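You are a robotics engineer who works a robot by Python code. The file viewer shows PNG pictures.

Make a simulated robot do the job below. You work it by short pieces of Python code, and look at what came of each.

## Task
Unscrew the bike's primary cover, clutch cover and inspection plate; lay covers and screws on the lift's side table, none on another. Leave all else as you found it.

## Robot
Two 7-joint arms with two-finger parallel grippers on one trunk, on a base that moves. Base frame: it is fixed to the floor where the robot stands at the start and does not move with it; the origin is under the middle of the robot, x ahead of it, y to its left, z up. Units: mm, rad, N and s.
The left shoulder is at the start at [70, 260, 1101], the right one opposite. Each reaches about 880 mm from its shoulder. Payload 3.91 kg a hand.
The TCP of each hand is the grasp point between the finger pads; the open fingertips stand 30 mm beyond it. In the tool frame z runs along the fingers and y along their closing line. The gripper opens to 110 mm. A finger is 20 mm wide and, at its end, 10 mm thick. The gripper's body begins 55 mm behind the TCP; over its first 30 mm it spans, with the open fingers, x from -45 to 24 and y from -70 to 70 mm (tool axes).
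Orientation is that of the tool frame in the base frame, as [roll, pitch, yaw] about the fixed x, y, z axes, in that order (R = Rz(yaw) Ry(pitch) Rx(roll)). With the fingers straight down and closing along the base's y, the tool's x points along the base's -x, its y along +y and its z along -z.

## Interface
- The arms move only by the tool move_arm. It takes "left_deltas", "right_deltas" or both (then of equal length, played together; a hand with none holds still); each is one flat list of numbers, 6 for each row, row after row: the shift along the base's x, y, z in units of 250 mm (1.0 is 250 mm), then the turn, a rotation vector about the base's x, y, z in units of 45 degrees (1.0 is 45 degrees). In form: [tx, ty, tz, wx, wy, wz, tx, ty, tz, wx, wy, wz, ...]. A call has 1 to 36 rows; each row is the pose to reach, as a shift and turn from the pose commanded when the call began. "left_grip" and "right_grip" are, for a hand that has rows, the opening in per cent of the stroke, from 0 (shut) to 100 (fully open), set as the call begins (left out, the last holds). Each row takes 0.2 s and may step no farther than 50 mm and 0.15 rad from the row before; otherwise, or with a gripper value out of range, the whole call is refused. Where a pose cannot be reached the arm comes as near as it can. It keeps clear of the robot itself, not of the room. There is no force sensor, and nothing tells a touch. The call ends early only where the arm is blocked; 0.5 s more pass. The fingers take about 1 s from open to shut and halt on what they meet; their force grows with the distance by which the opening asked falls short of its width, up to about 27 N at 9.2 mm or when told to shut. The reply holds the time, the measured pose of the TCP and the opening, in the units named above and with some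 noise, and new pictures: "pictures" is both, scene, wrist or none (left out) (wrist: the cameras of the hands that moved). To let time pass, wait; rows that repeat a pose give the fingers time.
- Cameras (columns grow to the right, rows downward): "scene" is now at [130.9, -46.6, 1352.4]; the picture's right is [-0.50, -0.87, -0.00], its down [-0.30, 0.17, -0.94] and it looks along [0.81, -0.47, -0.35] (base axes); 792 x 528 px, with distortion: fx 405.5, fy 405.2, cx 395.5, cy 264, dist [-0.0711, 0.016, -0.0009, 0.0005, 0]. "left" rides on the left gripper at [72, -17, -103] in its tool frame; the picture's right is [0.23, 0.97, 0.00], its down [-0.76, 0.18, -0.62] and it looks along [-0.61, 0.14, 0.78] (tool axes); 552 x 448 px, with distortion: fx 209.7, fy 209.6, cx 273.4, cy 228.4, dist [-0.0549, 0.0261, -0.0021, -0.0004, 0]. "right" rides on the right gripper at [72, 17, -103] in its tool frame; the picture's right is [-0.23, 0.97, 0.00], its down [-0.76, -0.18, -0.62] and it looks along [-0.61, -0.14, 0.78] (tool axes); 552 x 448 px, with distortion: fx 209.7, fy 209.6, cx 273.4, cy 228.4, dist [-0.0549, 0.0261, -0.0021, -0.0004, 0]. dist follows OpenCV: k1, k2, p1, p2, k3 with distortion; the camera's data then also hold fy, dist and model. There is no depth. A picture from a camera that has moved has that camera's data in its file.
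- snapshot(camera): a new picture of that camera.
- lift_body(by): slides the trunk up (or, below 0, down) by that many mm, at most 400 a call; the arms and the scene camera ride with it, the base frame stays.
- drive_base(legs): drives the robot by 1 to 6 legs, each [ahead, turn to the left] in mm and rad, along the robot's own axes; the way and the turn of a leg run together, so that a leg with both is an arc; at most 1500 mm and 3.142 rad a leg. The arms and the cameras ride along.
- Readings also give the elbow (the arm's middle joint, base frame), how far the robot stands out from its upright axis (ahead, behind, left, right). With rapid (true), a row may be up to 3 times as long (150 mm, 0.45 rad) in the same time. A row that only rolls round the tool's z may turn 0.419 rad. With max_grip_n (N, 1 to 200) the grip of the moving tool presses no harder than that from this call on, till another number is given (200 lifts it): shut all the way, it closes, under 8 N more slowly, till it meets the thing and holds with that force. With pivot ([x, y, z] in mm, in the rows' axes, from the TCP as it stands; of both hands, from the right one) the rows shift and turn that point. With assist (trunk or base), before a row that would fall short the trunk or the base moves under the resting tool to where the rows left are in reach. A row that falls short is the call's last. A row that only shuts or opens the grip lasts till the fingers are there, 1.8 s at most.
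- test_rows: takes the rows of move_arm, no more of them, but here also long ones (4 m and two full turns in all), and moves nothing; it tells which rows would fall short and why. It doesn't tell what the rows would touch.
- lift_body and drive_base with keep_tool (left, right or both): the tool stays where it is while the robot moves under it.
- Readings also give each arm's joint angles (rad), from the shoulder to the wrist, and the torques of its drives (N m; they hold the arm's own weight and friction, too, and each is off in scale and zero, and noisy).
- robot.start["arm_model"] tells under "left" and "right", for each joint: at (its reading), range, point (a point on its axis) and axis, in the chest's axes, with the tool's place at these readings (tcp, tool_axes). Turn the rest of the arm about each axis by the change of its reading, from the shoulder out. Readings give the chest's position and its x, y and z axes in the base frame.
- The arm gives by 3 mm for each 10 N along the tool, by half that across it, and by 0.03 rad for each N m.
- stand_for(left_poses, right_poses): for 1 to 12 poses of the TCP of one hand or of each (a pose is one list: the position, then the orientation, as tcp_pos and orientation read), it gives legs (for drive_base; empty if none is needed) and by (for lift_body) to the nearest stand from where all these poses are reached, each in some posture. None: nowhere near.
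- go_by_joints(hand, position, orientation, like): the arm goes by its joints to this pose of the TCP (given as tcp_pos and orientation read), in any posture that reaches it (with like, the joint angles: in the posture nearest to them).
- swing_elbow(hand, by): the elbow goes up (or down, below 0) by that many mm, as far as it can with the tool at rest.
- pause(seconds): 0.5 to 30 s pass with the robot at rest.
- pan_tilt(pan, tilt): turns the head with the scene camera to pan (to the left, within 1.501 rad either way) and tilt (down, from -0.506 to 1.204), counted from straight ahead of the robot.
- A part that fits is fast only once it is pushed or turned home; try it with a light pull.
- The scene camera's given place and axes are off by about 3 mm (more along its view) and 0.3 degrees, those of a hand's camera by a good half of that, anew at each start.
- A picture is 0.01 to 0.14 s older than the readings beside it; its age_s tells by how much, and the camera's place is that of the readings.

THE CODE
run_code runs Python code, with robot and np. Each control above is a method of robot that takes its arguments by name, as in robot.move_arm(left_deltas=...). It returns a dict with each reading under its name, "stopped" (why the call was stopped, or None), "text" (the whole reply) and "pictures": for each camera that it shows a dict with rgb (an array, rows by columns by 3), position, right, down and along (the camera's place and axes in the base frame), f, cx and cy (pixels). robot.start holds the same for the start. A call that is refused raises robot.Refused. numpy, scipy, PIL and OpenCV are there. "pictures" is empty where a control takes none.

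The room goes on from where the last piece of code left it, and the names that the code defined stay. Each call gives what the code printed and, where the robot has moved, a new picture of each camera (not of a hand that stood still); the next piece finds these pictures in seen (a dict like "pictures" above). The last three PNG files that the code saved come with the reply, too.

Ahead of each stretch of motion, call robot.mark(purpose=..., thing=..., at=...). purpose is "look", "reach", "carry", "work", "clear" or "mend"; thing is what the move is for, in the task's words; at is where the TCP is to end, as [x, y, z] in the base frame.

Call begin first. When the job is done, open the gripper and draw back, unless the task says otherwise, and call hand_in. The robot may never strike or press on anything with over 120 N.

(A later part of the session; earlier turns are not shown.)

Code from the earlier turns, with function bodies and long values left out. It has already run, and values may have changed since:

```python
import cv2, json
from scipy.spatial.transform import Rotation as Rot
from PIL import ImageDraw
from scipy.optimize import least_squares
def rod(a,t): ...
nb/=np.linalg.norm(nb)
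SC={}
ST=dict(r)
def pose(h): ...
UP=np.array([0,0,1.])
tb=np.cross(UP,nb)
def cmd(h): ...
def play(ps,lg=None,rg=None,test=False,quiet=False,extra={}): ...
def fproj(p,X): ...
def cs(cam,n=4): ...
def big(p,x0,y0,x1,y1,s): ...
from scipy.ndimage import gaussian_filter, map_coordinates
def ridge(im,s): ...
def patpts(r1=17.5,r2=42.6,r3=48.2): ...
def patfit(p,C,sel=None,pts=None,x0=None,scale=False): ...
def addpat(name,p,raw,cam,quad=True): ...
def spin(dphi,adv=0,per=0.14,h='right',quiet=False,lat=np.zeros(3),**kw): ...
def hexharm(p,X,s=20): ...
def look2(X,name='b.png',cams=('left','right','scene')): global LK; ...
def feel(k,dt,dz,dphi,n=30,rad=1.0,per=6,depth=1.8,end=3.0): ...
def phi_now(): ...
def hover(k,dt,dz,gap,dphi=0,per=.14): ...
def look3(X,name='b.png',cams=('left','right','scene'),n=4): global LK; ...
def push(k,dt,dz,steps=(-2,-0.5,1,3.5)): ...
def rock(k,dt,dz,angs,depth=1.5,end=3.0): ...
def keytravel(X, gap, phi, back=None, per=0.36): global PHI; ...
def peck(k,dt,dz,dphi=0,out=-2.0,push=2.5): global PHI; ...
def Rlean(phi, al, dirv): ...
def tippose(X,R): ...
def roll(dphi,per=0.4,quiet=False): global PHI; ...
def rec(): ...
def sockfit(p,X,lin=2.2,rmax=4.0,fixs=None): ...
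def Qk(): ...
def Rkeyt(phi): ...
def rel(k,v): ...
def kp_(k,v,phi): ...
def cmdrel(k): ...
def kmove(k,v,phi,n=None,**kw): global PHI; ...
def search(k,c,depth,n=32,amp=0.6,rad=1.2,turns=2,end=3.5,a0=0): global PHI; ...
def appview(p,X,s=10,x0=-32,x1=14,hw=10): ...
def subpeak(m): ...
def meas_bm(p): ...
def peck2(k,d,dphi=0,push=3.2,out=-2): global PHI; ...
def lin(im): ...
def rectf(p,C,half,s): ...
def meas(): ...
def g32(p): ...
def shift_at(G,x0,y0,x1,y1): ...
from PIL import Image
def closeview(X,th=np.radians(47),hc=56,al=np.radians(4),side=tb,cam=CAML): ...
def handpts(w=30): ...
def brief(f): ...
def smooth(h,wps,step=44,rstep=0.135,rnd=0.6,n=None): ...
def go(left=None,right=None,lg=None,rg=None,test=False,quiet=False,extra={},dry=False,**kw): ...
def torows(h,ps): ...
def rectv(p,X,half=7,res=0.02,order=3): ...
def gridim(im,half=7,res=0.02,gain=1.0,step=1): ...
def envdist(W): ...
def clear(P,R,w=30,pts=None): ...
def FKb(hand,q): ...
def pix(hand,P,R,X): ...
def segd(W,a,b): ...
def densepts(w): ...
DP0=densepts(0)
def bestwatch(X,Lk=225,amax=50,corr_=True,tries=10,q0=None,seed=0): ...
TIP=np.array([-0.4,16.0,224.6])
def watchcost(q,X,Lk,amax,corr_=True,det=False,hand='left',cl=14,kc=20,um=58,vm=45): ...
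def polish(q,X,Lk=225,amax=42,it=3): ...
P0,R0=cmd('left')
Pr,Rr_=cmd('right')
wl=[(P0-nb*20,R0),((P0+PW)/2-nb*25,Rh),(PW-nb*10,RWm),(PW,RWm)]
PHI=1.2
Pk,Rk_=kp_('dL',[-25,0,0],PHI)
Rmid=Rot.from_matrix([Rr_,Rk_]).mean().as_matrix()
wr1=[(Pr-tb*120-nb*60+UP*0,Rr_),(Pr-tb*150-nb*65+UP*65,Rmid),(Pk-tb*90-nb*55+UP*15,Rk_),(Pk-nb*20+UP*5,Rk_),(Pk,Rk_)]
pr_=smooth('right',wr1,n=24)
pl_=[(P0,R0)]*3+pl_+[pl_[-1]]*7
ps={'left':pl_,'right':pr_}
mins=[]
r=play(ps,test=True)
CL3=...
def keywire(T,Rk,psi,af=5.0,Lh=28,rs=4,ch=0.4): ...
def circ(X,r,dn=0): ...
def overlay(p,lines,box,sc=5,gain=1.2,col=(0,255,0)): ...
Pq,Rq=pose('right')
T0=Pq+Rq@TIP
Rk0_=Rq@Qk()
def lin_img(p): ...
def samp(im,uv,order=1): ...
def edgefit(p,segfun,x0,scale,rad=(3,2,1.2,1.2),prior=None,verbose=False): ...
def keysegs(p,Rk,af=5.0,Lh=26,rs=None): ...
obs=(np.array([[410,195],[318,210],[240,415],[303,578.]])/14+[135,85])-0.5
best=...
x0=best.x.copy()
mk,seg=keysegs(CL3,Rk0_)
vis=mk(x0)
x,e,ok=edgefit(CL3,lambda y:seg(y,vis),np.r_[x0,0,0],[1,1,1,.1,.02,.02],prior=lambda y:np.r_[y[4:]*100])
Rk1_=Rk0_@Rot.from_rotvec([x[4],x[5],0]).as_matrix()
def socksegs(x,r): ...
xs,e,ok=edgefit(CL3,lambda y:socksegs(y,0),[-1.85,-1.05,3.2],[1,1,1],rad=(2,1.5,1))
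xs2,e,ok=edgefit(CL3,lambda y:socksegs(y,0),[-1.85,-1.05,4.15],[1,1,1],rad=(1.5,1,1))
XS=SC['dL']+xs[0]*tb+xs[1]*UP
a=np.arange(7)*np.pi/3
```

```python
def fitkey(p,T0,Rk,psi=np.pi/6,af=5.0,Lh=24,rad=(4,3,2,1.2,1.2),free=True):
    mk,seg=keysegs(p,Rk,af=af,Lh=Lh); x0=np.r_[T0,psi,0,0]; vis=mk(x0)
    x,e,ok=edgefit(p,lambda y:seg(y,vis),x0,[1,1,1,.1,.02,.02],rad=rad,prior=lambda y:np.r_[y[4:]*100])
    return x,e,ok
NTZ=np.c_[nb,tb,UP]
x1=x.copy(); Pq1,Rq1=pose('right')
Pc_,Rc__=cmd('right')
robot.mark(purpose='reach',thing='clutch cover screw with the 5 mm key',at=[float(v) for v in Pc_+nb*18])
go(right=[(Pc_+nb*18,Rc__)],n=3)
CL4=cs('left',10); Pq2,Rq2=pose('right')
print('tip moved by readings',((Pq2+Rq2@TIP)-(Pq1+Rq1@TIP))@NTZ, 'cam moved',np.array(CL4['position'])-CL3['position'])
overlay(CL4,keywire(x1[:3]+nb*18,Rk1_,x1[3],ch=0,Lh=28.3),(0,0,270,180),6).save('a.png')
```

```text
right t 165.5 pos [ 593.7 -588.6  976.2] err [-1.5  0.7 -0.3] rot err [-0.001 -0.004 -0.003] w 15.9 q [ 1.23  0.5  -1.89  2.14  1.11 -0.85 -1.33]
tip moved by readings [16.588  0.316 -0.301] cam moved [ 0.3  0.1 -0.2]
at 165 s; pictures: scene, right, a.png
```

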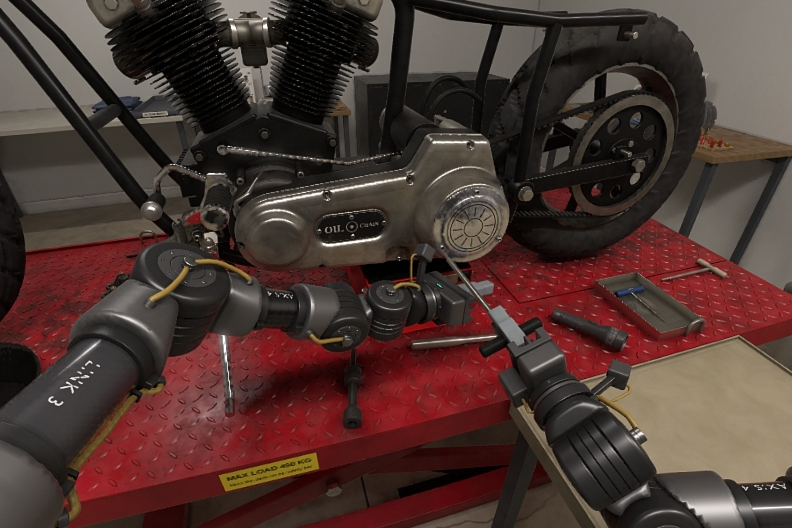

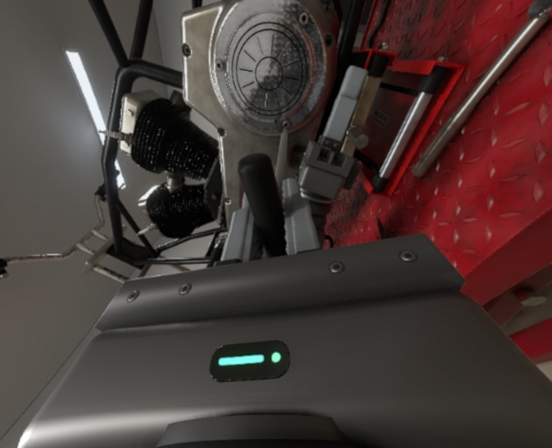

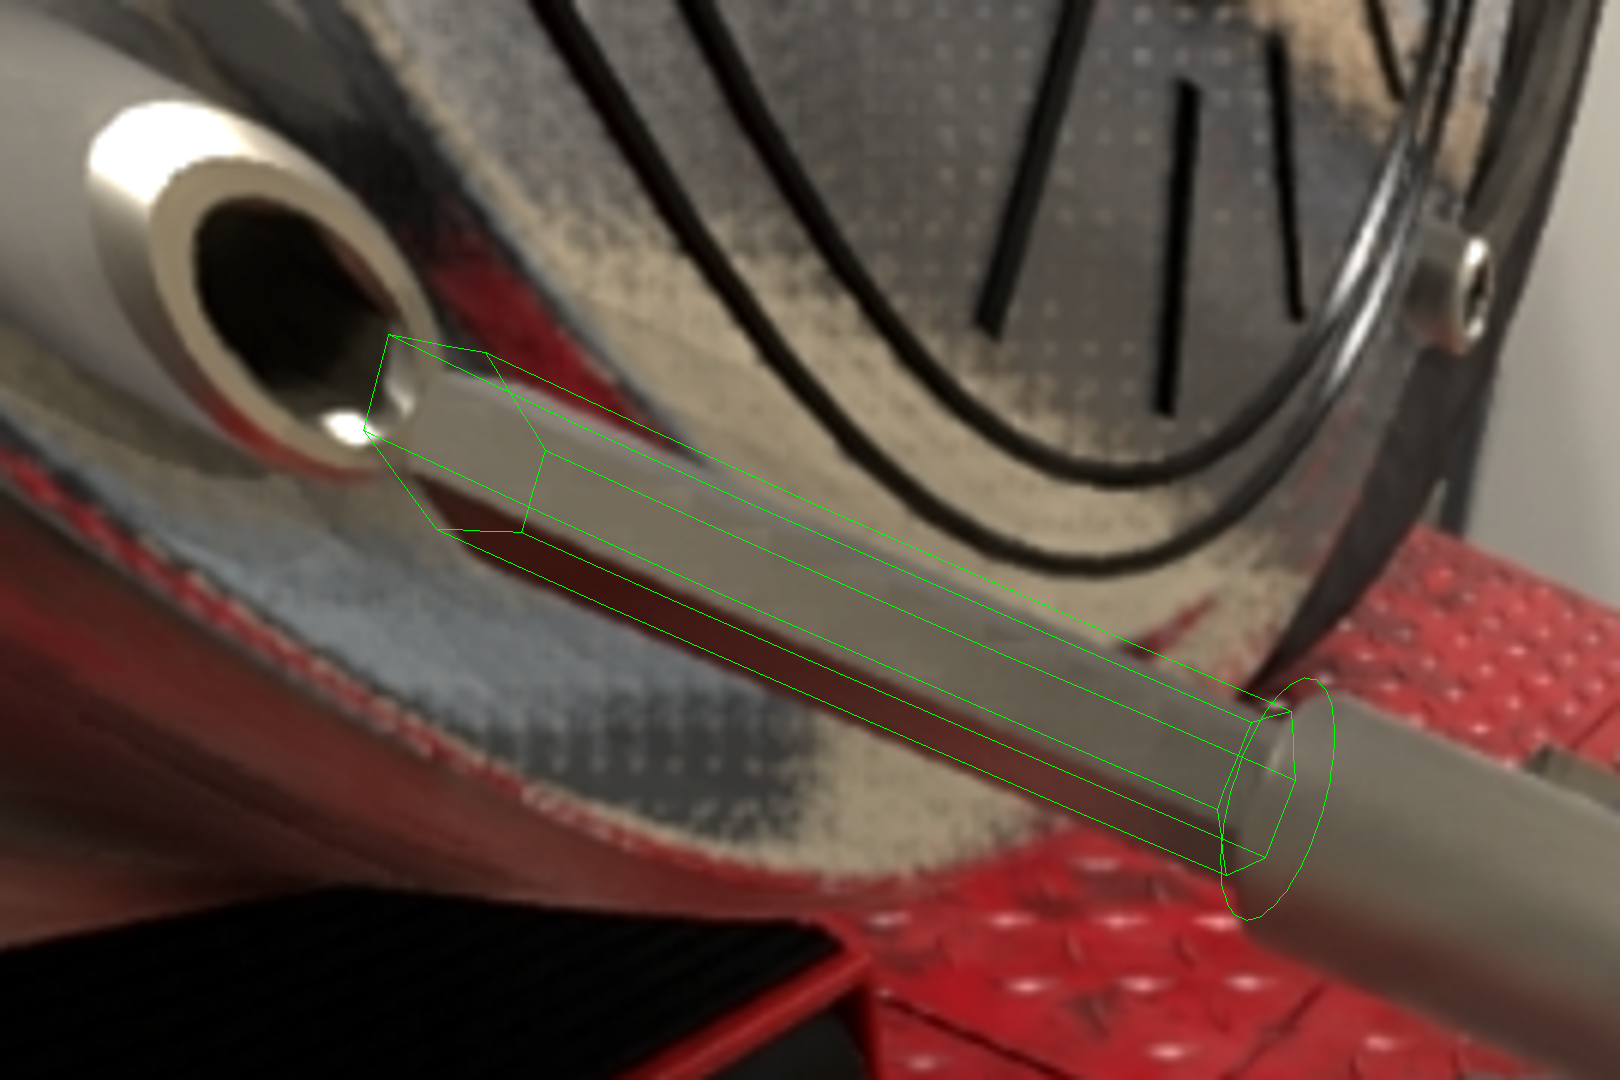

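```python
def same(p,ref):
    q=dict(ref); q['rgb']=p['rgb']; return q
C4=same(CL4,CL3)
print(edgefit(C4,lambda y:socksegs(y,0),xs,[1,1,1],rad=(2,1.5,1)))
x2,e,ok=fitkey(C4,x1[:3]+nb*17.2-UP*0.3,Rk0_,psi=x1[3]); print(x2,e,ok,'moved',(x2[:3]-x1[:3])@NTZ,'rel',(x2[:3]-XS)@NTZ)
print('cam rel',(np.array(CL3['position'])-XS)@NTZ)
overlay(C4,keywire(x2[:3],Rk0_@Rot.from_rotvec([x2[4],x2[5],0]).as_matrix(),x2[3],ch=0,Lh=28.3),(0,0,270,180),6).save('a.png')
```

```text
(array([-1.545, -1.318,  3.204]), np.float64(0.2359019949242263), np.float64(0.9166666666666666))
[ 815.227 -564.864  974.962    0.512   -0.003   -0.006] 0.19132837763885752 0.963302752293578 moved [17.026 -0.256 -0.319] rel [-10.804   5.08    0.135]
cam rel [-56.344  44.635  20.519]
at 165 s; pictures: a.png
```

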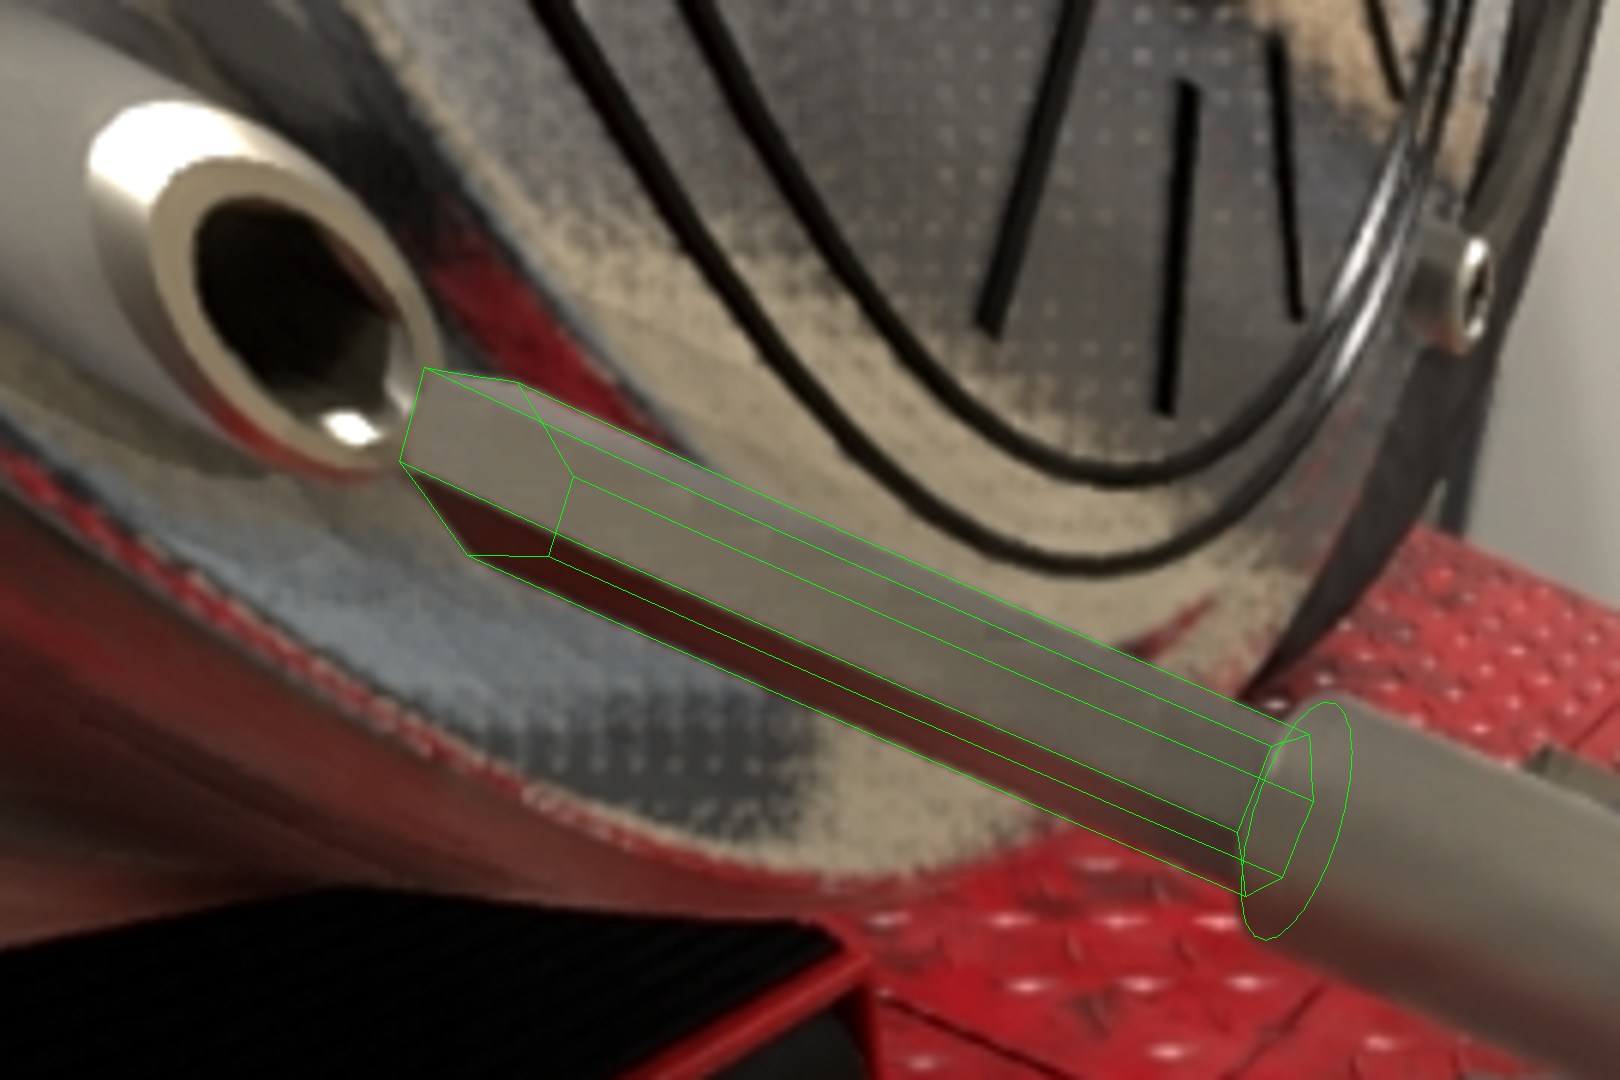

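```python
Rr=cs('right',12); Sc=cs('scene',12)
Pq,Rq=pose('right'); Tk=Pq+Rq@TIP
ims=[]
for p in (Rr,Sc):
    u,v=fproj(p,SC['dL'])[0]; box=(int(u)-15,int(v)-12,int(u)+15,int(v)+22)
    ims.append(overlay(p,[],box,22,gain=1.4))
    ims.append(overlay(p,keywire(Tk,Rq@Qk(),np.pi/6,ch=0)+[circ(SC['dL'],3.2),circ(SC['dL'],5,0.8)],box,22,gain=1.4))
I=Image.new('RGB',(660*2,748*2))
for i,im in enumerate(ims): I.paste(im,(660*(i%2),748*(i//2)))
I.save('a.png'); print((Tk-SC['dL'])@NTZ)
```

```text
[-8.421  0.168  0.542]
at 165 s; pictures: a.png
```

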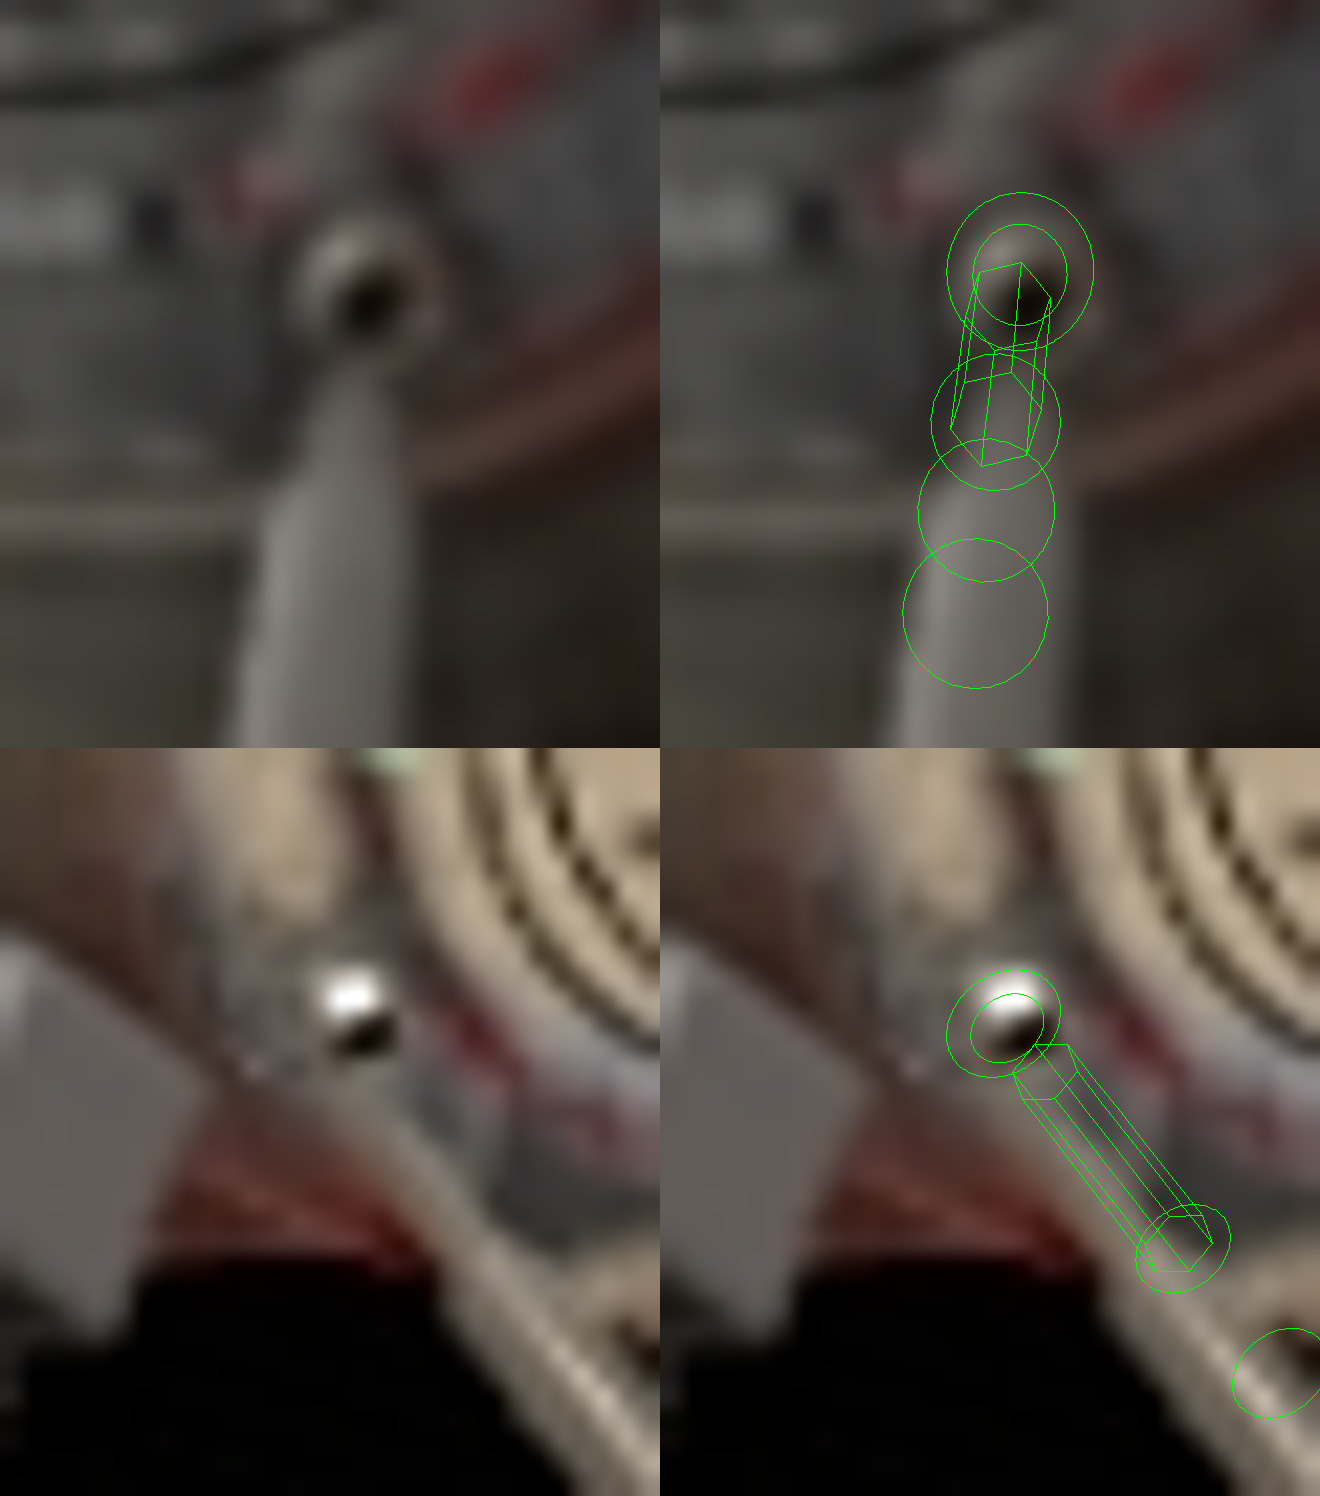

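```python
def tipmove(d,dphi=0,n=2,h='right',quiet=True,**kw):
    """shift the tip by d (n,t,z) and turn the key about its own axis (through the tip)"""
    P,R=cmd(h); T=P+R@TIP; ax=R@Qk()[:,2]; out=[]
    for s in np.arange(1,n+1)/n:
        Rn=rod(ax,dphi*s)@R; out.append((T+s*NTZ@np.array(d,float)-Rn@TIP,Rn))
    return play({h:out},quiet=quiet,**kw)
def obs_key(Tg,n=8,ref=None,box=(0,0,200,140),name='a.png',draw=True,psi=np.pi/6,Lh=24):
    p=same(cs('left',n),ref); Pq,Rq=pose('right'); Rk=Rq@Qk()
    s_,e,ok=edgefit(p,lambda y:socksegs(y,0),XSf,[1,1,1],rad=(1.5,1)) if False else (None,0,0)
    x,e,ok=fitkey(p,Tg,Rk,psi=psi,Lh=Lh)
    Rk=Rk@Rot.from_rotvec([x[4],x[5],0]).as_matrix(); v=Rk@np.array([np.cos(x[3]),np.sin(x[3]),0])
    hexang=(np.degrees(np.arctan2(-v@UP,-v@tb))+30)%60-30
    if draw:
        a=overlay(p,[],box,6); b=overlay(p,keywire(x[:3],Rk,x[3],ch=0,Lh=28.3),box,6)
        I=Image.new('RGB',(a.width,a.height*2)); I.paste(a,(0,0)); I.paste(b,(0,a.height)); I.save(name)
    return x,hexang,e,ok,p
TIP=np.array([-3.3,16.0,224.6])
XS=SC['dL']-1.545*tb-1.318*UP
d=np.array([7.8,-4.3,-0.4]); tipmove(d,-0.14,n=3)
x3,ha,e,ok,C5=obs_key(x2[:3]+NTZ@d,ref=CL3)
print('rel',((x3[:3]-XS)@NTZ).round(2),'hex',round(ha,1),e,ok)
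print(edgefit(C5,lambda y:socksegs(y,0),[-1.85,-1.05,4.15],[1,1,1],rad=(1.5,1,1)))
```

```text
rel [-2.67  0.41 -0.28] hex 0.2 0.17827503489051758 0.9357798165137615
(array([-1.722, -1.182,  4.16 ]), np.float64(0.24109833830353886), np.float64(0.5))
at 166 s; pictures: scene, right, a.png
```

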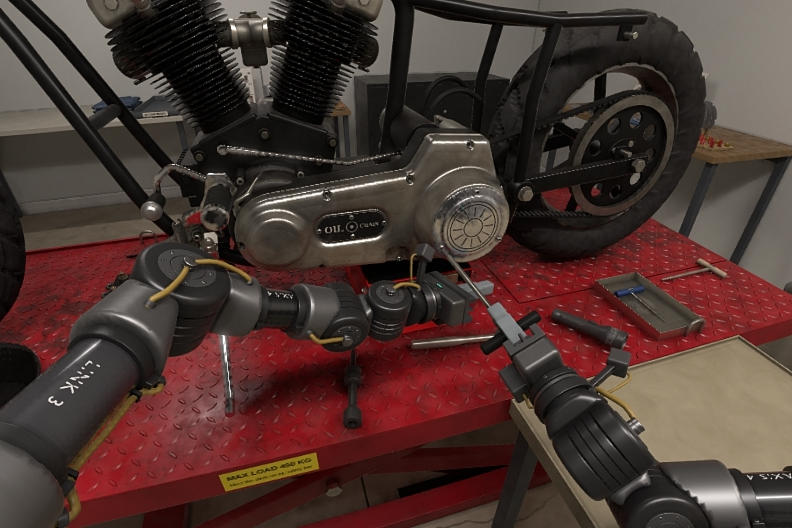

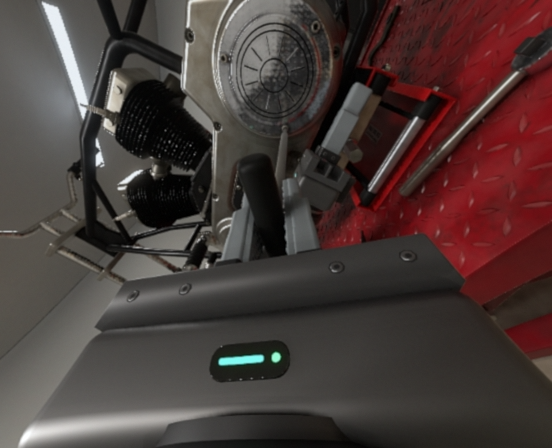

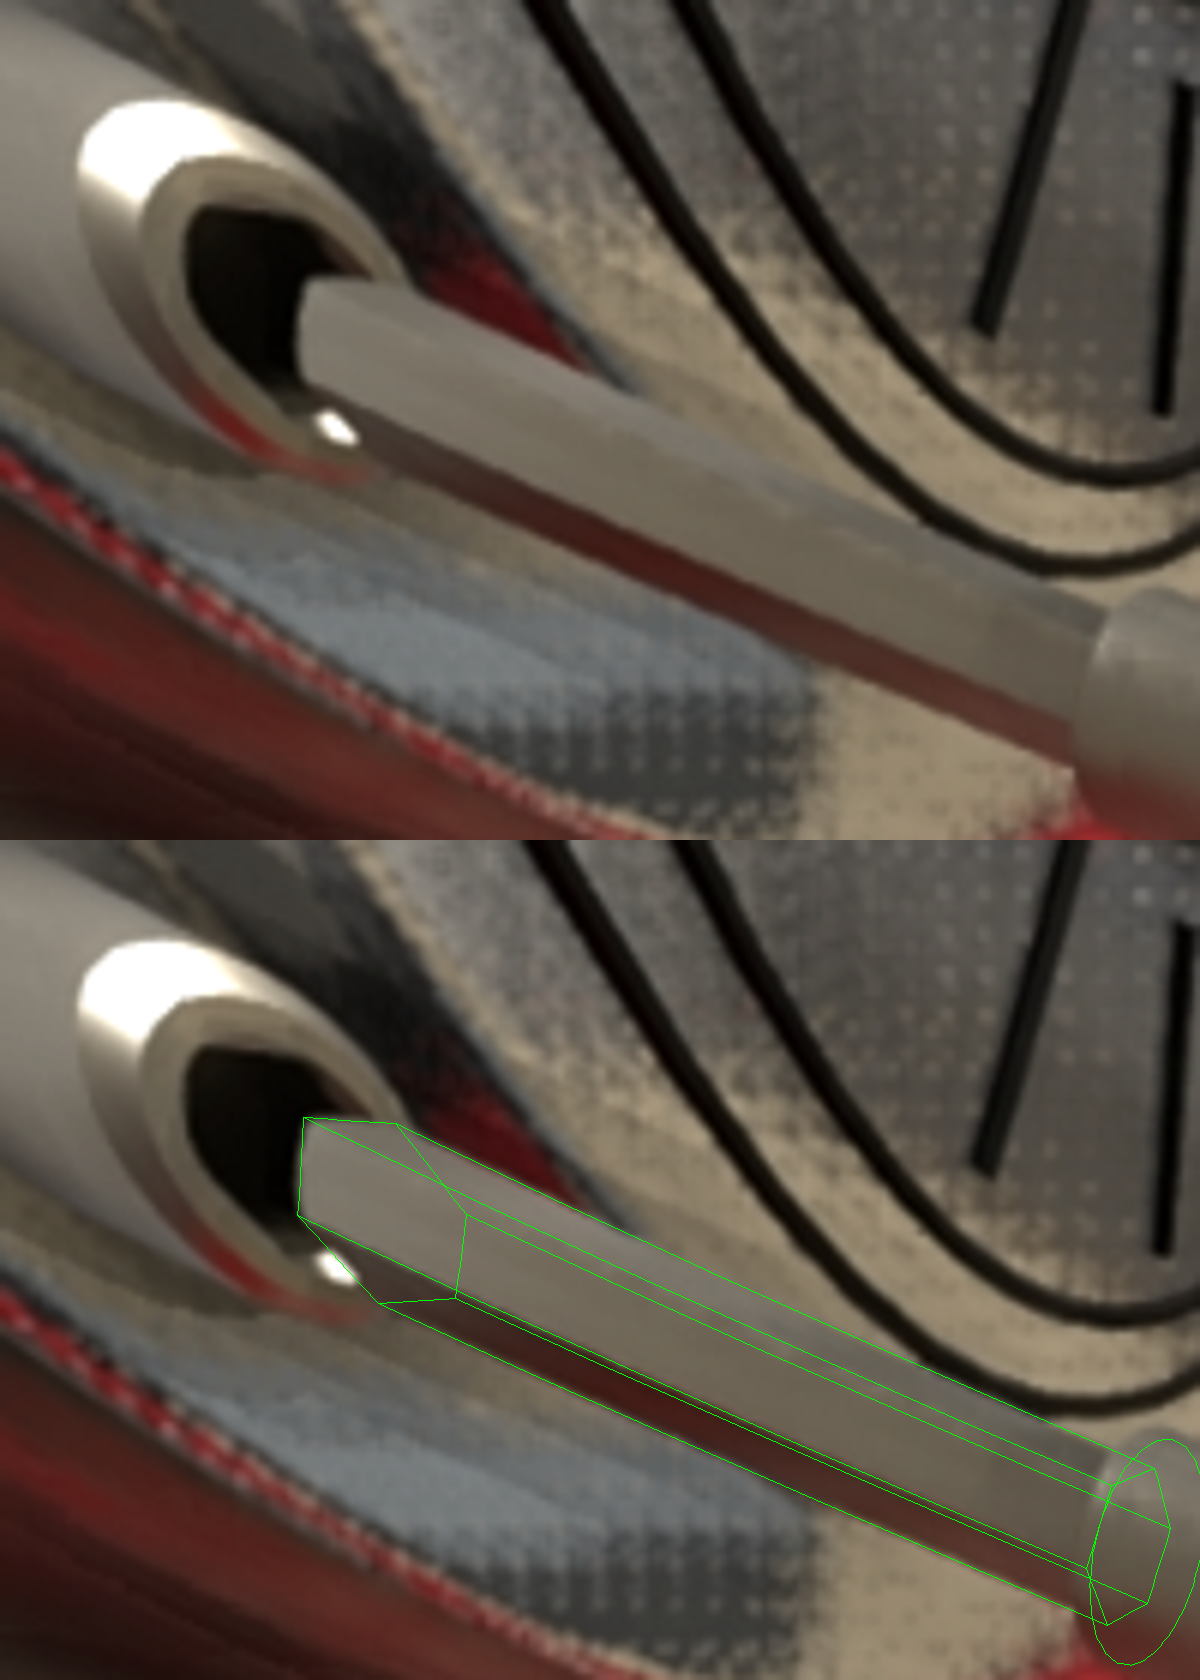

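```python
XS=SC['dL']-1.72*tb-1.18*UP
d=np.array([2.2,-0.5,0.4]); tipmove(d,0,n=2)
x4,ha,e,ok,C6=obs_key(x3[:3]+NTZ@d,ref=CL3,box=(0,0,130,100))
print('rel',((x4[:3]-XS)@NTZ).round(2),'hex',round(ha,1),e,ok,ST['right_joint torques'])
print(edgefit(C6,lambda y:socksegs(y,0),[-1.72,-1.18,4.15],[1,1,1],rad=(1.5,1,1)))
```

```text
rel [-1.63  0.78 -0.08] hex 0.3 0.21167639662168775 0.926605504587156 [21.87, 1.58, 8.25, 3.61, 1.67, 1.22, -0.01]
(array([-1.623, -1.275,  4.153]), np.float64(0.2195604590598193), np.float64(0.4583333333333333))
at 167 s; pictures: scene, a.png
```

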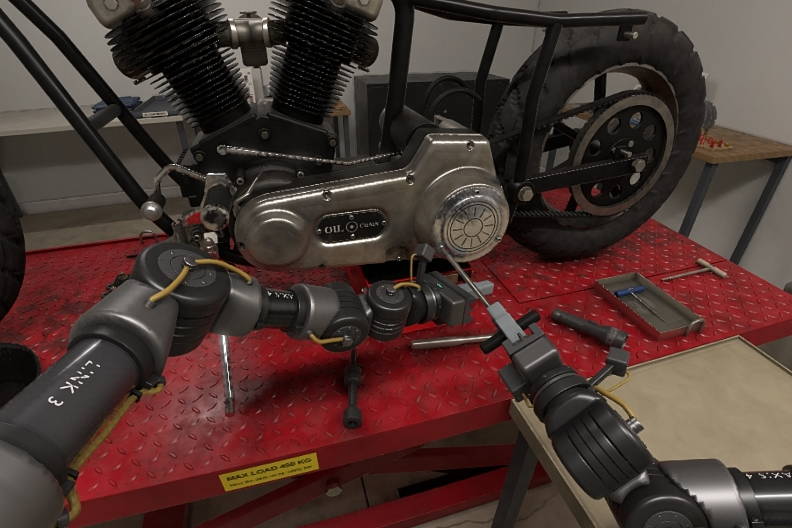

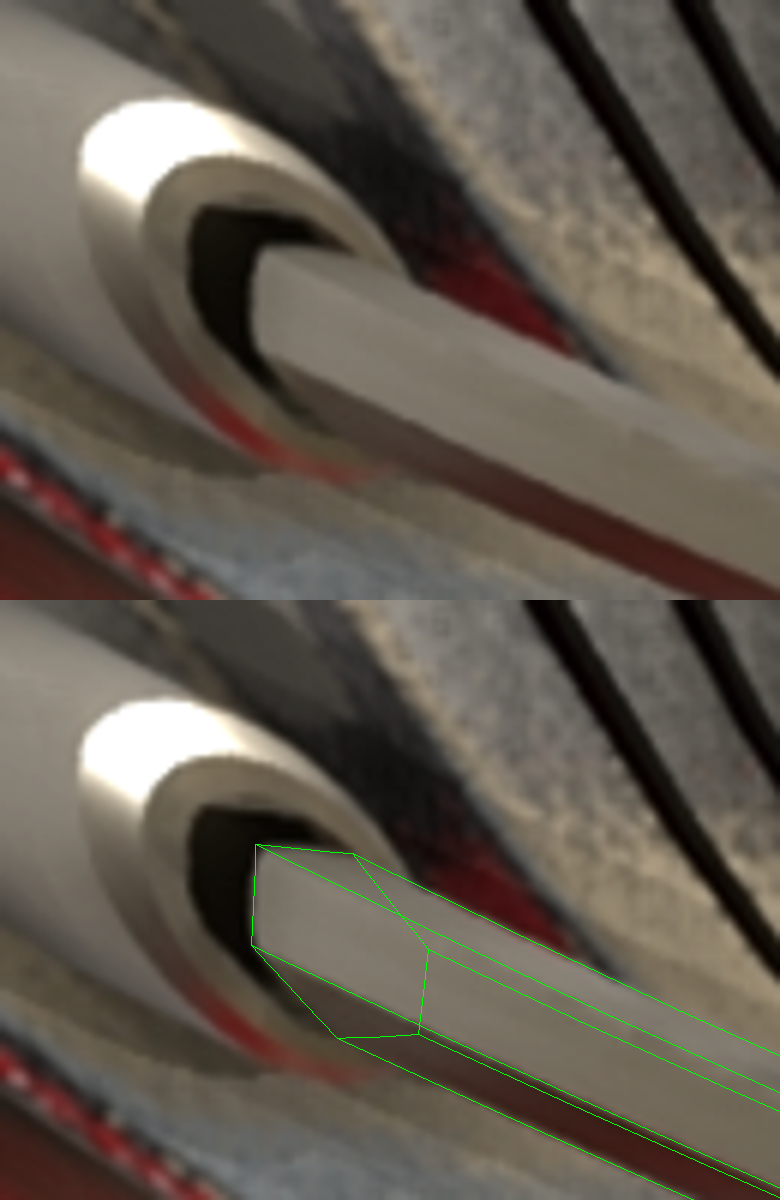

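```python
def report(x,p,XS_,ha):
    s_=edgefit(p,lambda y:socksegs(y,0),[-1.7,-1.2,4.15],[1,1,1],rad=(1.5,1,1),prior=lambda y:np.r_[(y[2]-4.15)*100])[0]
    Xs=SC['dL']+s_[0]*tb+s_[1]*UP; r_=(x[:3]-Xs)@NTZ; c=(np.array(p['position'])-Xs)@NTZ
    st=r_[1:]+(r_-c)[1:]*(-r_[0])/(r_-c)[0]
    print('rel',r_.round(2),'on plane',st.round(2),'hex',round(ha,1),'sock',s_.round(2),'tq',ST['right_joint torques'],'w',ST['right_gripper_width'],'kin',((pose('right')[0]+pose('right')[1]@TIP-SC['dL'])@NTZ).round(1))
d=np.array([1.6,-0.4,0.1]); tipmove(d,0,n=2)
x5,ha,e,ok,C7=obs_key(x4[:3]+NTZ@d,ref=CL3,box=(0,0,130,100)); report(x5,C7,XS,ha)
```

```text
rel [-12.74   9.15   4.5 ] on plane [-1.1  -0.26] hex -4.6 sock [-1.44 -1.33  4.15] tq [22.15, 1.5, 8.25, 2.99, 1.85, 1.37, -0.02] w 15.9 kin [ 2.2 -2.3 -0.9]
at 168 s; pictures: scene, a.png
```

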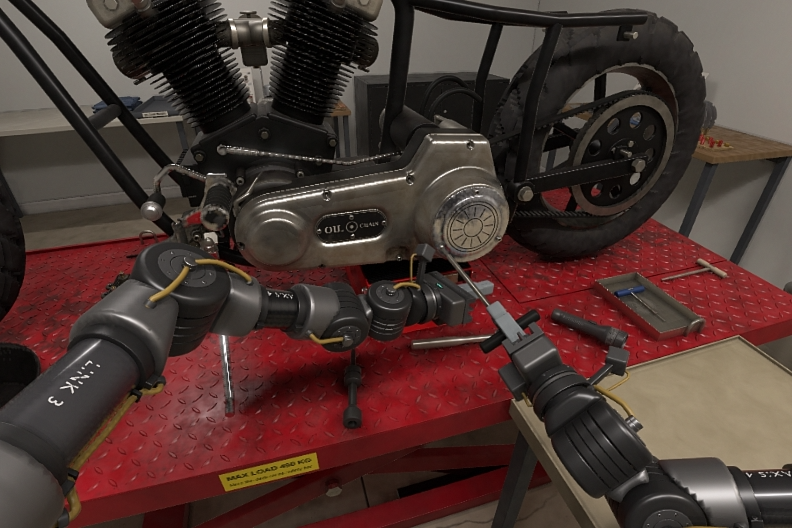

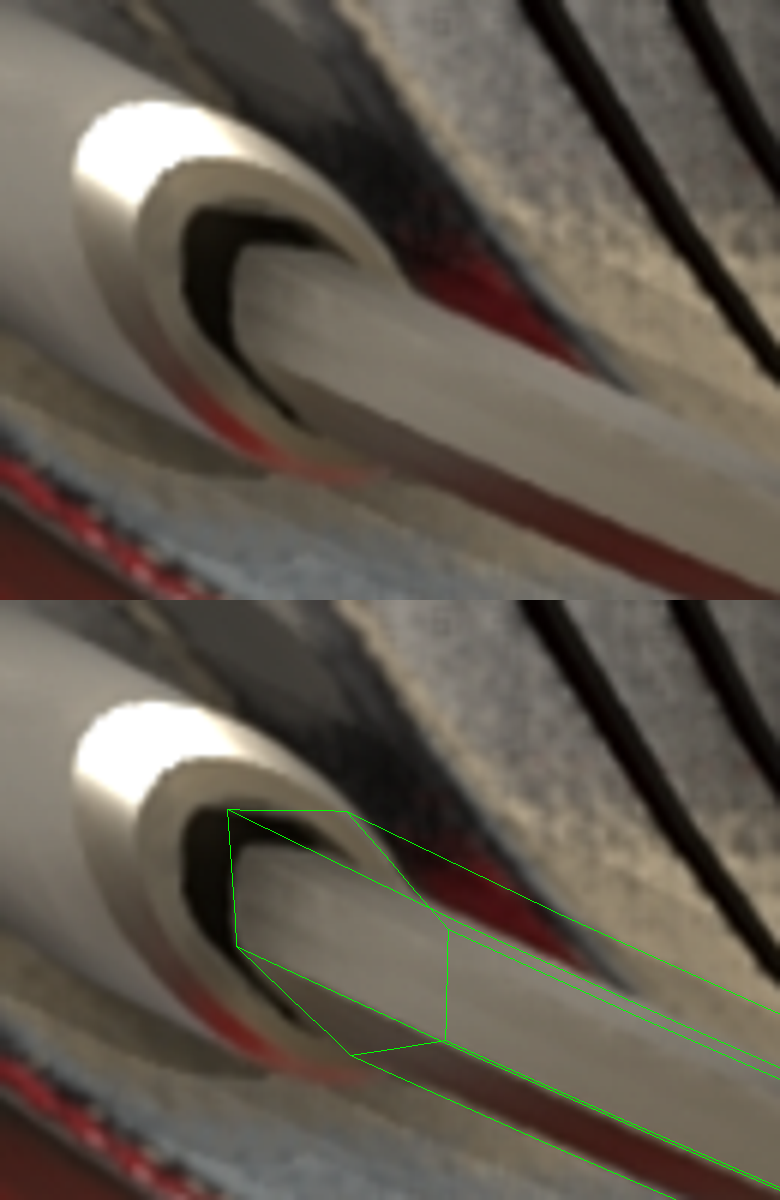

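```python
def edgescore(p,W,Tn,im=None):
    if im is None: im=gaussian_filter(lin_img(p)**(1/1.5),(0.7,0.7,0))
    uv=fproj(p,W); d=fproj(p,W+0.05*Tn)-uv; d/=np.linalg.norm(d,axis=1)[:,None]; nn=np.c_[-d[:,1],d[:,0]]
    g=np.linalg.norm(samp(im,uv+0.7*nn)-samp(im,uv-0.7*nn),axis=1)
    return np.minimum(g,0.08).mean()
def fitkey(p,T0,Rk,psi=np.pi/6,af=5.0,Lh=24,rad=(1.5,1.2,1.0),span=2.0,rsig=1.0):
    mk,seg=keysegs(p,Rk,af=af,Lh=Lh); x0=np.r_[T0,psi,0,0]; vis=mk(x0)
    C=np.array(p['position']); rv=(T0-C)/np.linalg.norm(T0-C); e1=np.cross(rv,Rk[:,2]); e1/=np.linalg.norm(e1); e2=np.cross(e1,rv)
    im=gaussian_filter(lin_img(p)**(1/1.5),(0.7,0.7,0)); best=(-1,None)
    W0,Tn=seg(x0,vis)
    for a in np.arange(-span,span+.01,0.15):
        for b in np.arange(-span,span+.01,0.25):
            s=edgescore(p,W0+a*e1+b*e2,Tn,im)
            if s>best[0]: best=(s,a*e1+b*e2)
    x0[:3]+=best[1]
    x,e,ok=edgefit(p,lambda y:seg(y,vis),x0,[1,1,1,.1,.02,.02],rad=rad,prior=lambda y:np.r_[y[4:]*100,(y[:3]-T0)@rv*0.5/rsig,(y[3]-psi)*5])
    return x,e,ok
Pq,Rq=pose('right')
for nm,p,Tg in(('C5',C5,x3[:3]),('C6',C6,x4[:3]),('C7',C7,x4[:3]+NTZ@[1,-.3,0])):
    x5,e,ok=fitkey(p,Tg,Rq@Qk()); print(nm,e,ok); report(x5,p,XS,0)
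Rk=Rq@Qk()@Rot.from_rotvec([x5[4],x5[5],0]).as_matrix()
overlay(C7,keywire(x5[:3],Rk,x5[3],ch=0),(0,0,130,100),10).save('a.png')
```

```text
C5 0.14173452276222787 0.9174311926605505
rel [-2.62  0.25 -0.28] on plane [-1.89 -1.31] hex 0 sock [-1.43 -1.34  4.15] tq [22.15, 1.5, 8.25, 2.99, 1.85, 1.37, -0.02] w 15.9 kin [ 2.2 -2.3 -0.9]
C6 0.20916679458244913 0.9357798165137615
rel [-1.62  0.54  0.07] on plane [-0.76 -0.54] hex 0 sock [-1.49 -1.34  4.15] tq [22.15, 1.5, 8.25, 2.99, 1.85, 1.37, -0.02] w 15.9 kin [ 2.2 -2.3 -0.9]
C7 0.13165387768561293 0.8807339449541285
rel [-0.09 -0.11 -0.47] on plane [-0.18 -0.5 ] hex 0 sock [-1.44 -1.33  4.15] tq [22.15, 1.5, 8.25, 2.99, 1.85, 1.37, -0.02] w 15.9 kin [ 2.2 -2.3 -0.9]
at 168 s; pictures: a.png
```

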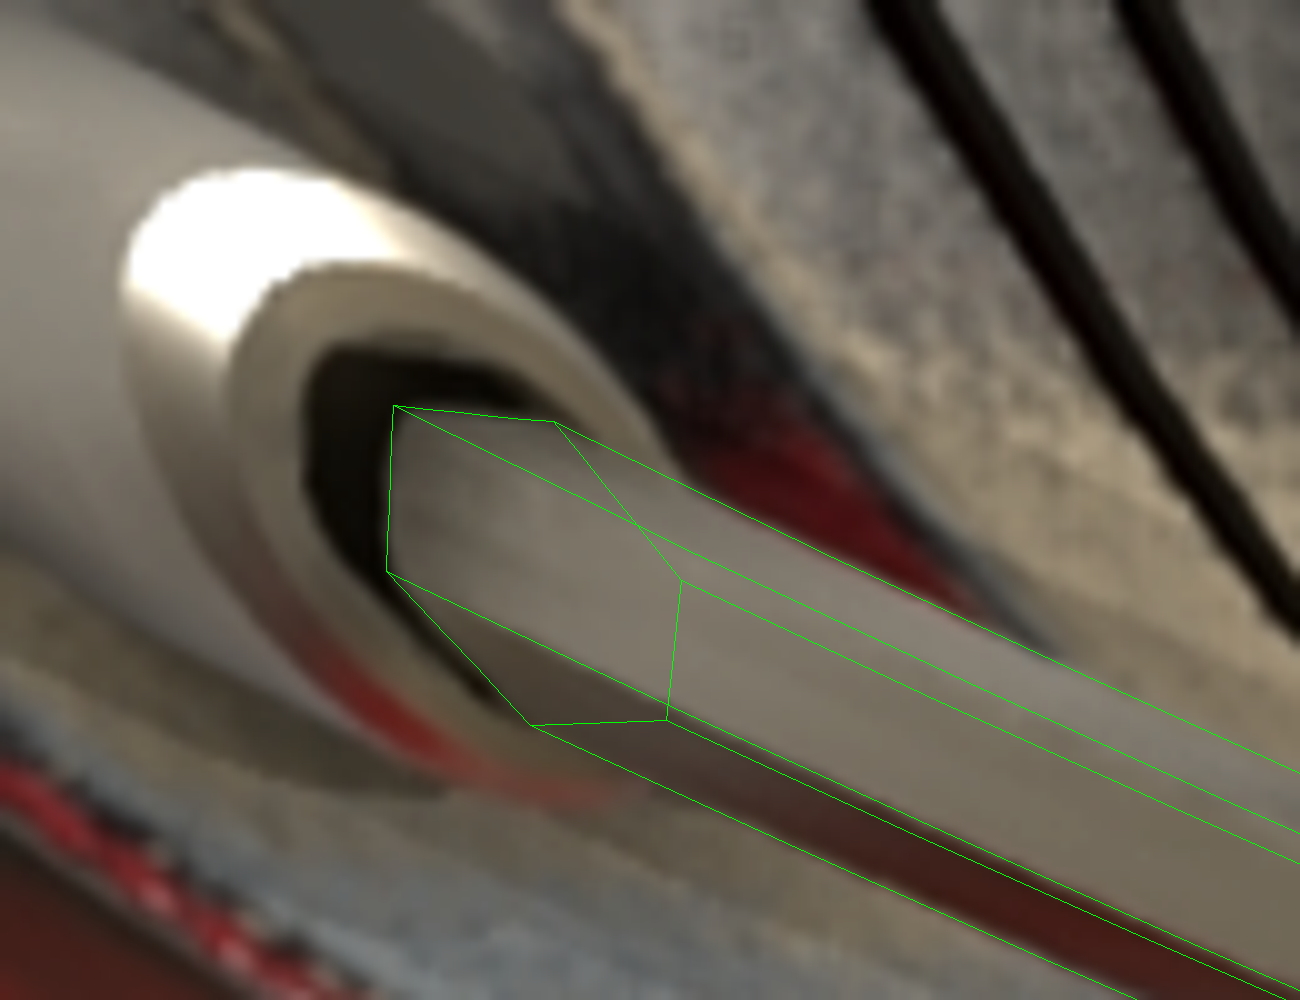

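```python
def step(d,dphi=0,guess=(0,0,0),n=2,box=(0,0,130,100),name='a.png'):
    global xk,Ck_
    tipmove(d,dphi,n=n)
    xk,ha,e,ok,Ck_=obs_key(xk[:3]+NTZ@np.array(guess,float),ref=CL3,box=box,name=name); report(xk,Ck_,XS,ha)
xk=x5
step([0.3,0,0.7],guess=(0.3,0,0.4))
```

```text
rel [ 0.2   0.36 -0.79] on plane [ 0.51 -0.72] hex 0.4 sock [-1.92 -1.22  4.15] tq [21.54, 0.72, 8.48, 3.29, 2.1, 1.27, 0.01] w 15.9 kin [ 2.5 -2.6 -1.9]
at 168 s; pictures: scene, a.png
```

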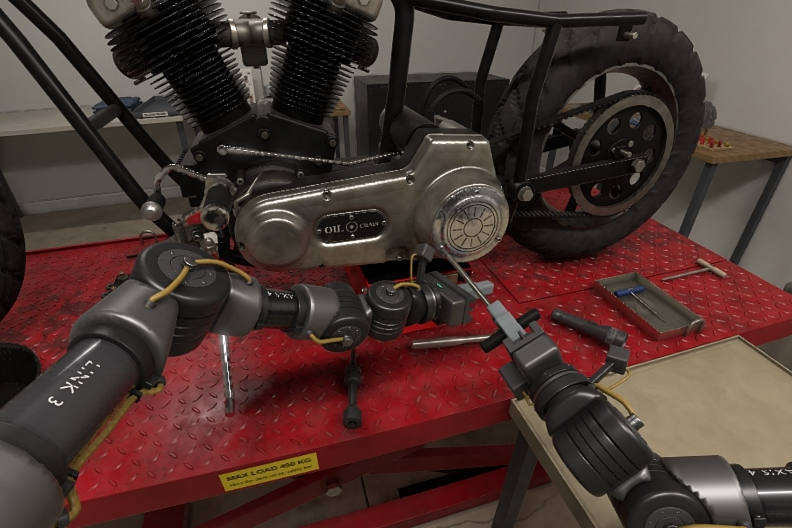

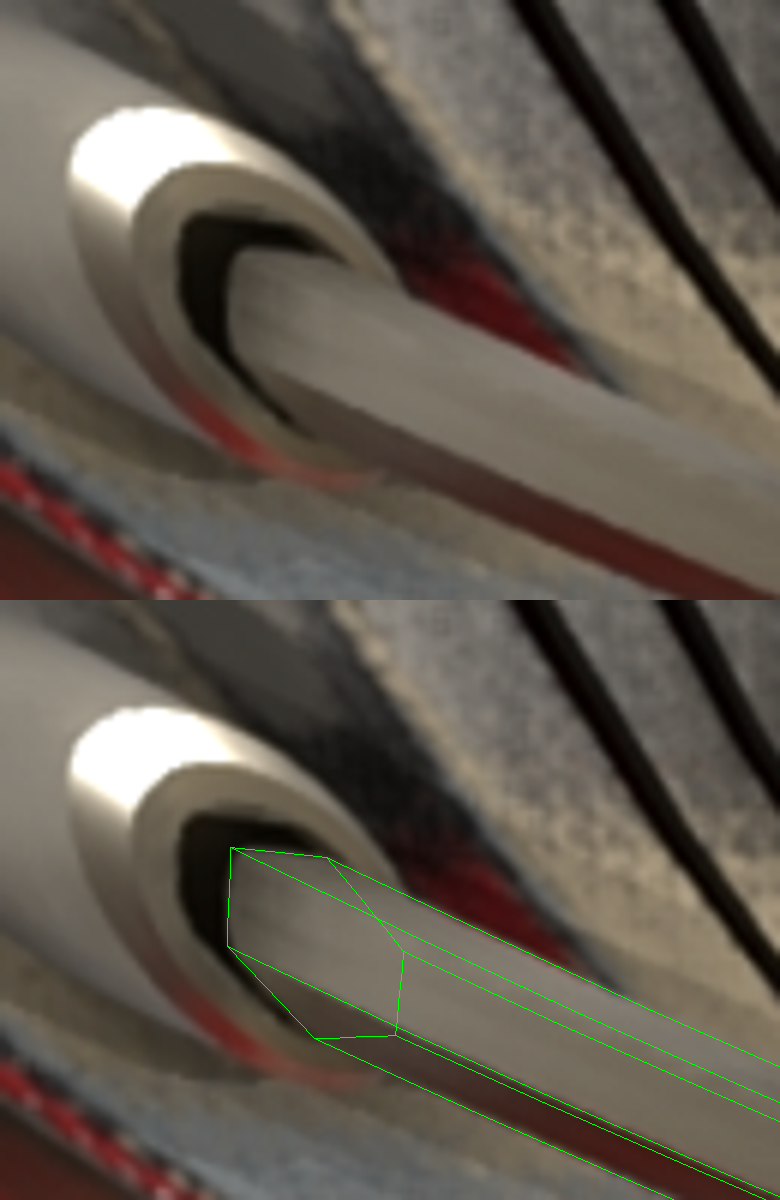

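```python
def gray(p): return (lin_img(p).mean(2)**(1/2.2)).astype(np.float32)
def register(p,ref,X,rhead=5.0,keyX=None,kr=4.2):
    """image shift of the head between ref and p, using the head's unoccluded part"""
    m=np.zeros(ref['rgb'].shape[:2],np.uint8)
    hull=cv2.convexHull(np.r_[fproj(ref,circ(X,rhead+0.8,0.8)),fproj(ref,circ(X,rhead+0.3,3))].astype(np.float32)).astype(np.int32); cv2.fillConvexPoly(m,hull,1)
    hull=cv2.convexHull(np.r_[fproj(ref,circ(X,kr*0.9,0.3)),fproj(ref,circ(X if keyX is None else keyX,kr,-0.5)),fproj(ref,circ(X if keyX is None else keyX,kr,-15))].astype(np.float32)).astype(np.int32); cv2.fillConvexPoly(m,hull,0)
    m[:3]=0; m[:,:3]=0; m[:,-3:]=0
    ys,xs_=np.nonzero(m); a=gaussian_filter(gray(ref),0.6); b=gaussian_filter(gray(p),0.6)
    a=a-gaussian_filter(a,4); b=b-gaussian_filter(b,4); av=a[ys,xs_]
    def f(s): 
        bv=map_coordinates(b,[ys+s[1],xs_+s[0]],order=1,mode='nearest'); return bv*s[2]-av
    best=min(([dx,dy,1.] for dx in np.arange(-4,4.1,1) for dy in np.arange(-4,4.1,1)),key=lambda s:(f(s)**2).sum())
    s=least_squares(f,best,loss='soft_l1',f_scale=0.03,diff_step=None,x_scale=[1,1,.1]); return s.x[:2]
def shifted(p,ref,s):
    q=dict(ref); q['rgb']=cv2.warpAffine(p['rgb'],np.float32([[1,0,s[0]],[0,1,s[1]]]),p['rgb'].shape[1::-1],flags=cv2.INTER_CUBIC|cv2.WARP_INVERSE_MAP,borderMode=cv2.BORDER_REPLICATE); return q
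XS=SC['dL']-1.853*tb-1.05*UP
def relrep(x,ref,X):
    r_=(x[:3]-X)@NTZ; c=(np.array(ref['position'])-X)@NTZ
    return r_, r_[1:]+(r_-c)[1:]*(-r_[0])/(r_-c)[0]
for nm,p,g in(('C4',C4,[-10.8,5.1,0]),('C5',C5,[-2.6,.4,-.3]),('C6',C6,[-1.2,.3,0]),('C7',C7,[0,0,-.4]),('now',Ck_,[0,0,-.4])):
    s=register(p,CL3,XS); q=shifted(p,CL3,s); x,e,ok=fitkey(q,XS+NTZ@np.array(g,float),Rq@Qk()); r_,st=relrep(x,CL3,XS)
    print(nm,s.round(2),'rel',r_.round(2),'plane',st.round(2),round(e,2))
```

```text
C4 [-0.7   2.02] rel [-10.74   4.76   0.43] plane [-4.63 -4.31] 0.19
C5 [-2.34  1.69] rel [-2.69  0.15 -0.25] plane [-2.08 -1.29] 0.15
C6 [-2.06  1.57] rel [-1.52  0.33  0.02] plane [-0.9  -0.55] 0.21
C7 [-2.96  1.96] rel [-0.16 -0.34 -0.37] plane [-0.47 -0.43] 0.13
now [-3.7   2.88] rel [ 0.02 -0.5  -0.39] plane [-0.49 -0.39] 0.18
at 168 s; pictures: none, as the robot has not moved
```

```python
REFp=CL3
def obs(guess,n=6,box=(0,0,130,100),name='a.png',psi=np.pi/6,show_=True):
    global xk,Ck_
    p=cs('left',n); s=register(p,REFp,XS); q=shifted(p,REFp,s); Pq,Rq=pose('right'); Rk=Rq@Qk()
    x,e,ok=fitkey(q,XS+NTZ@np.array(guess,float),Rk,psi=psi); r_,st=relrep(x,REFp,XS)
    Rk=Rk@Rot.from_rotvec([x[4],x[5],0]).as_matrix(); v=Rk@np.array([np.cos(x[3]),np.sin(x[3]),0]); ha=(np.degrees(np.arctan2(-v@UP,-v@tb))+30)%60-30
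    Pc,Rc_=cmd('right')
    print('rel',r_.round(2),'plane',st.round(2),'hex',round(ha,1),'e',round(e,2),'tq4,7',ST['right_joint torques'][3],ST['right_joint torques'][6],'w',ST['right_gripper_width'],'kin',((Pq+Rq@TIP-XS)@NTZ).round(1),'cmd',((Pc+Rc_@TIP-XS)@NTZ).round(1))
    xk,Ck_=x,q
    if show_:
        a=overlay(q,[],box,6); b=overlay(q,keywire(x[:3],Rk,x[3],ch=0,Lh=28.3),box,6)
        I=Image.new('RGB',(a.width*2,a.height)); I.paste(a,(0,0)); I.paste(b,(a.width,0)); I.save(name)
    return r_,st
robot.mark(purpose='work',thing='seat the key in the clutch cover screw',at=[float(v) for v in cmd('right')[0]])
tipmove([0,1.0,0.2]); r_,st=obs([0,0,0],name='a.png')
if st[0]<-0.3:
    tipmove([0,0.8,0.5]); r_,st=obs([0,0,0],name='b.png')
```

```text
rel [ 0.21 -0.65 -0.45] plane [-0.48 -0.37] hex -0.6 e 0.16 tq4,7 3.22 0.04 w 15.8 kin [ 3.  -0.   0.3] cmd [4.9 0.4 1. ]
rel [-0.03 -0.44 -0.37] plane [-0.46 -0.38] hex -0.3 e 0.17 tq4,7 3.25 0.03 w 15.8 kin [2.9 0.6 0.4] cmd [4.9 1.2 1.5]
at 169 s; pictures: scene, a.png, b.png
```

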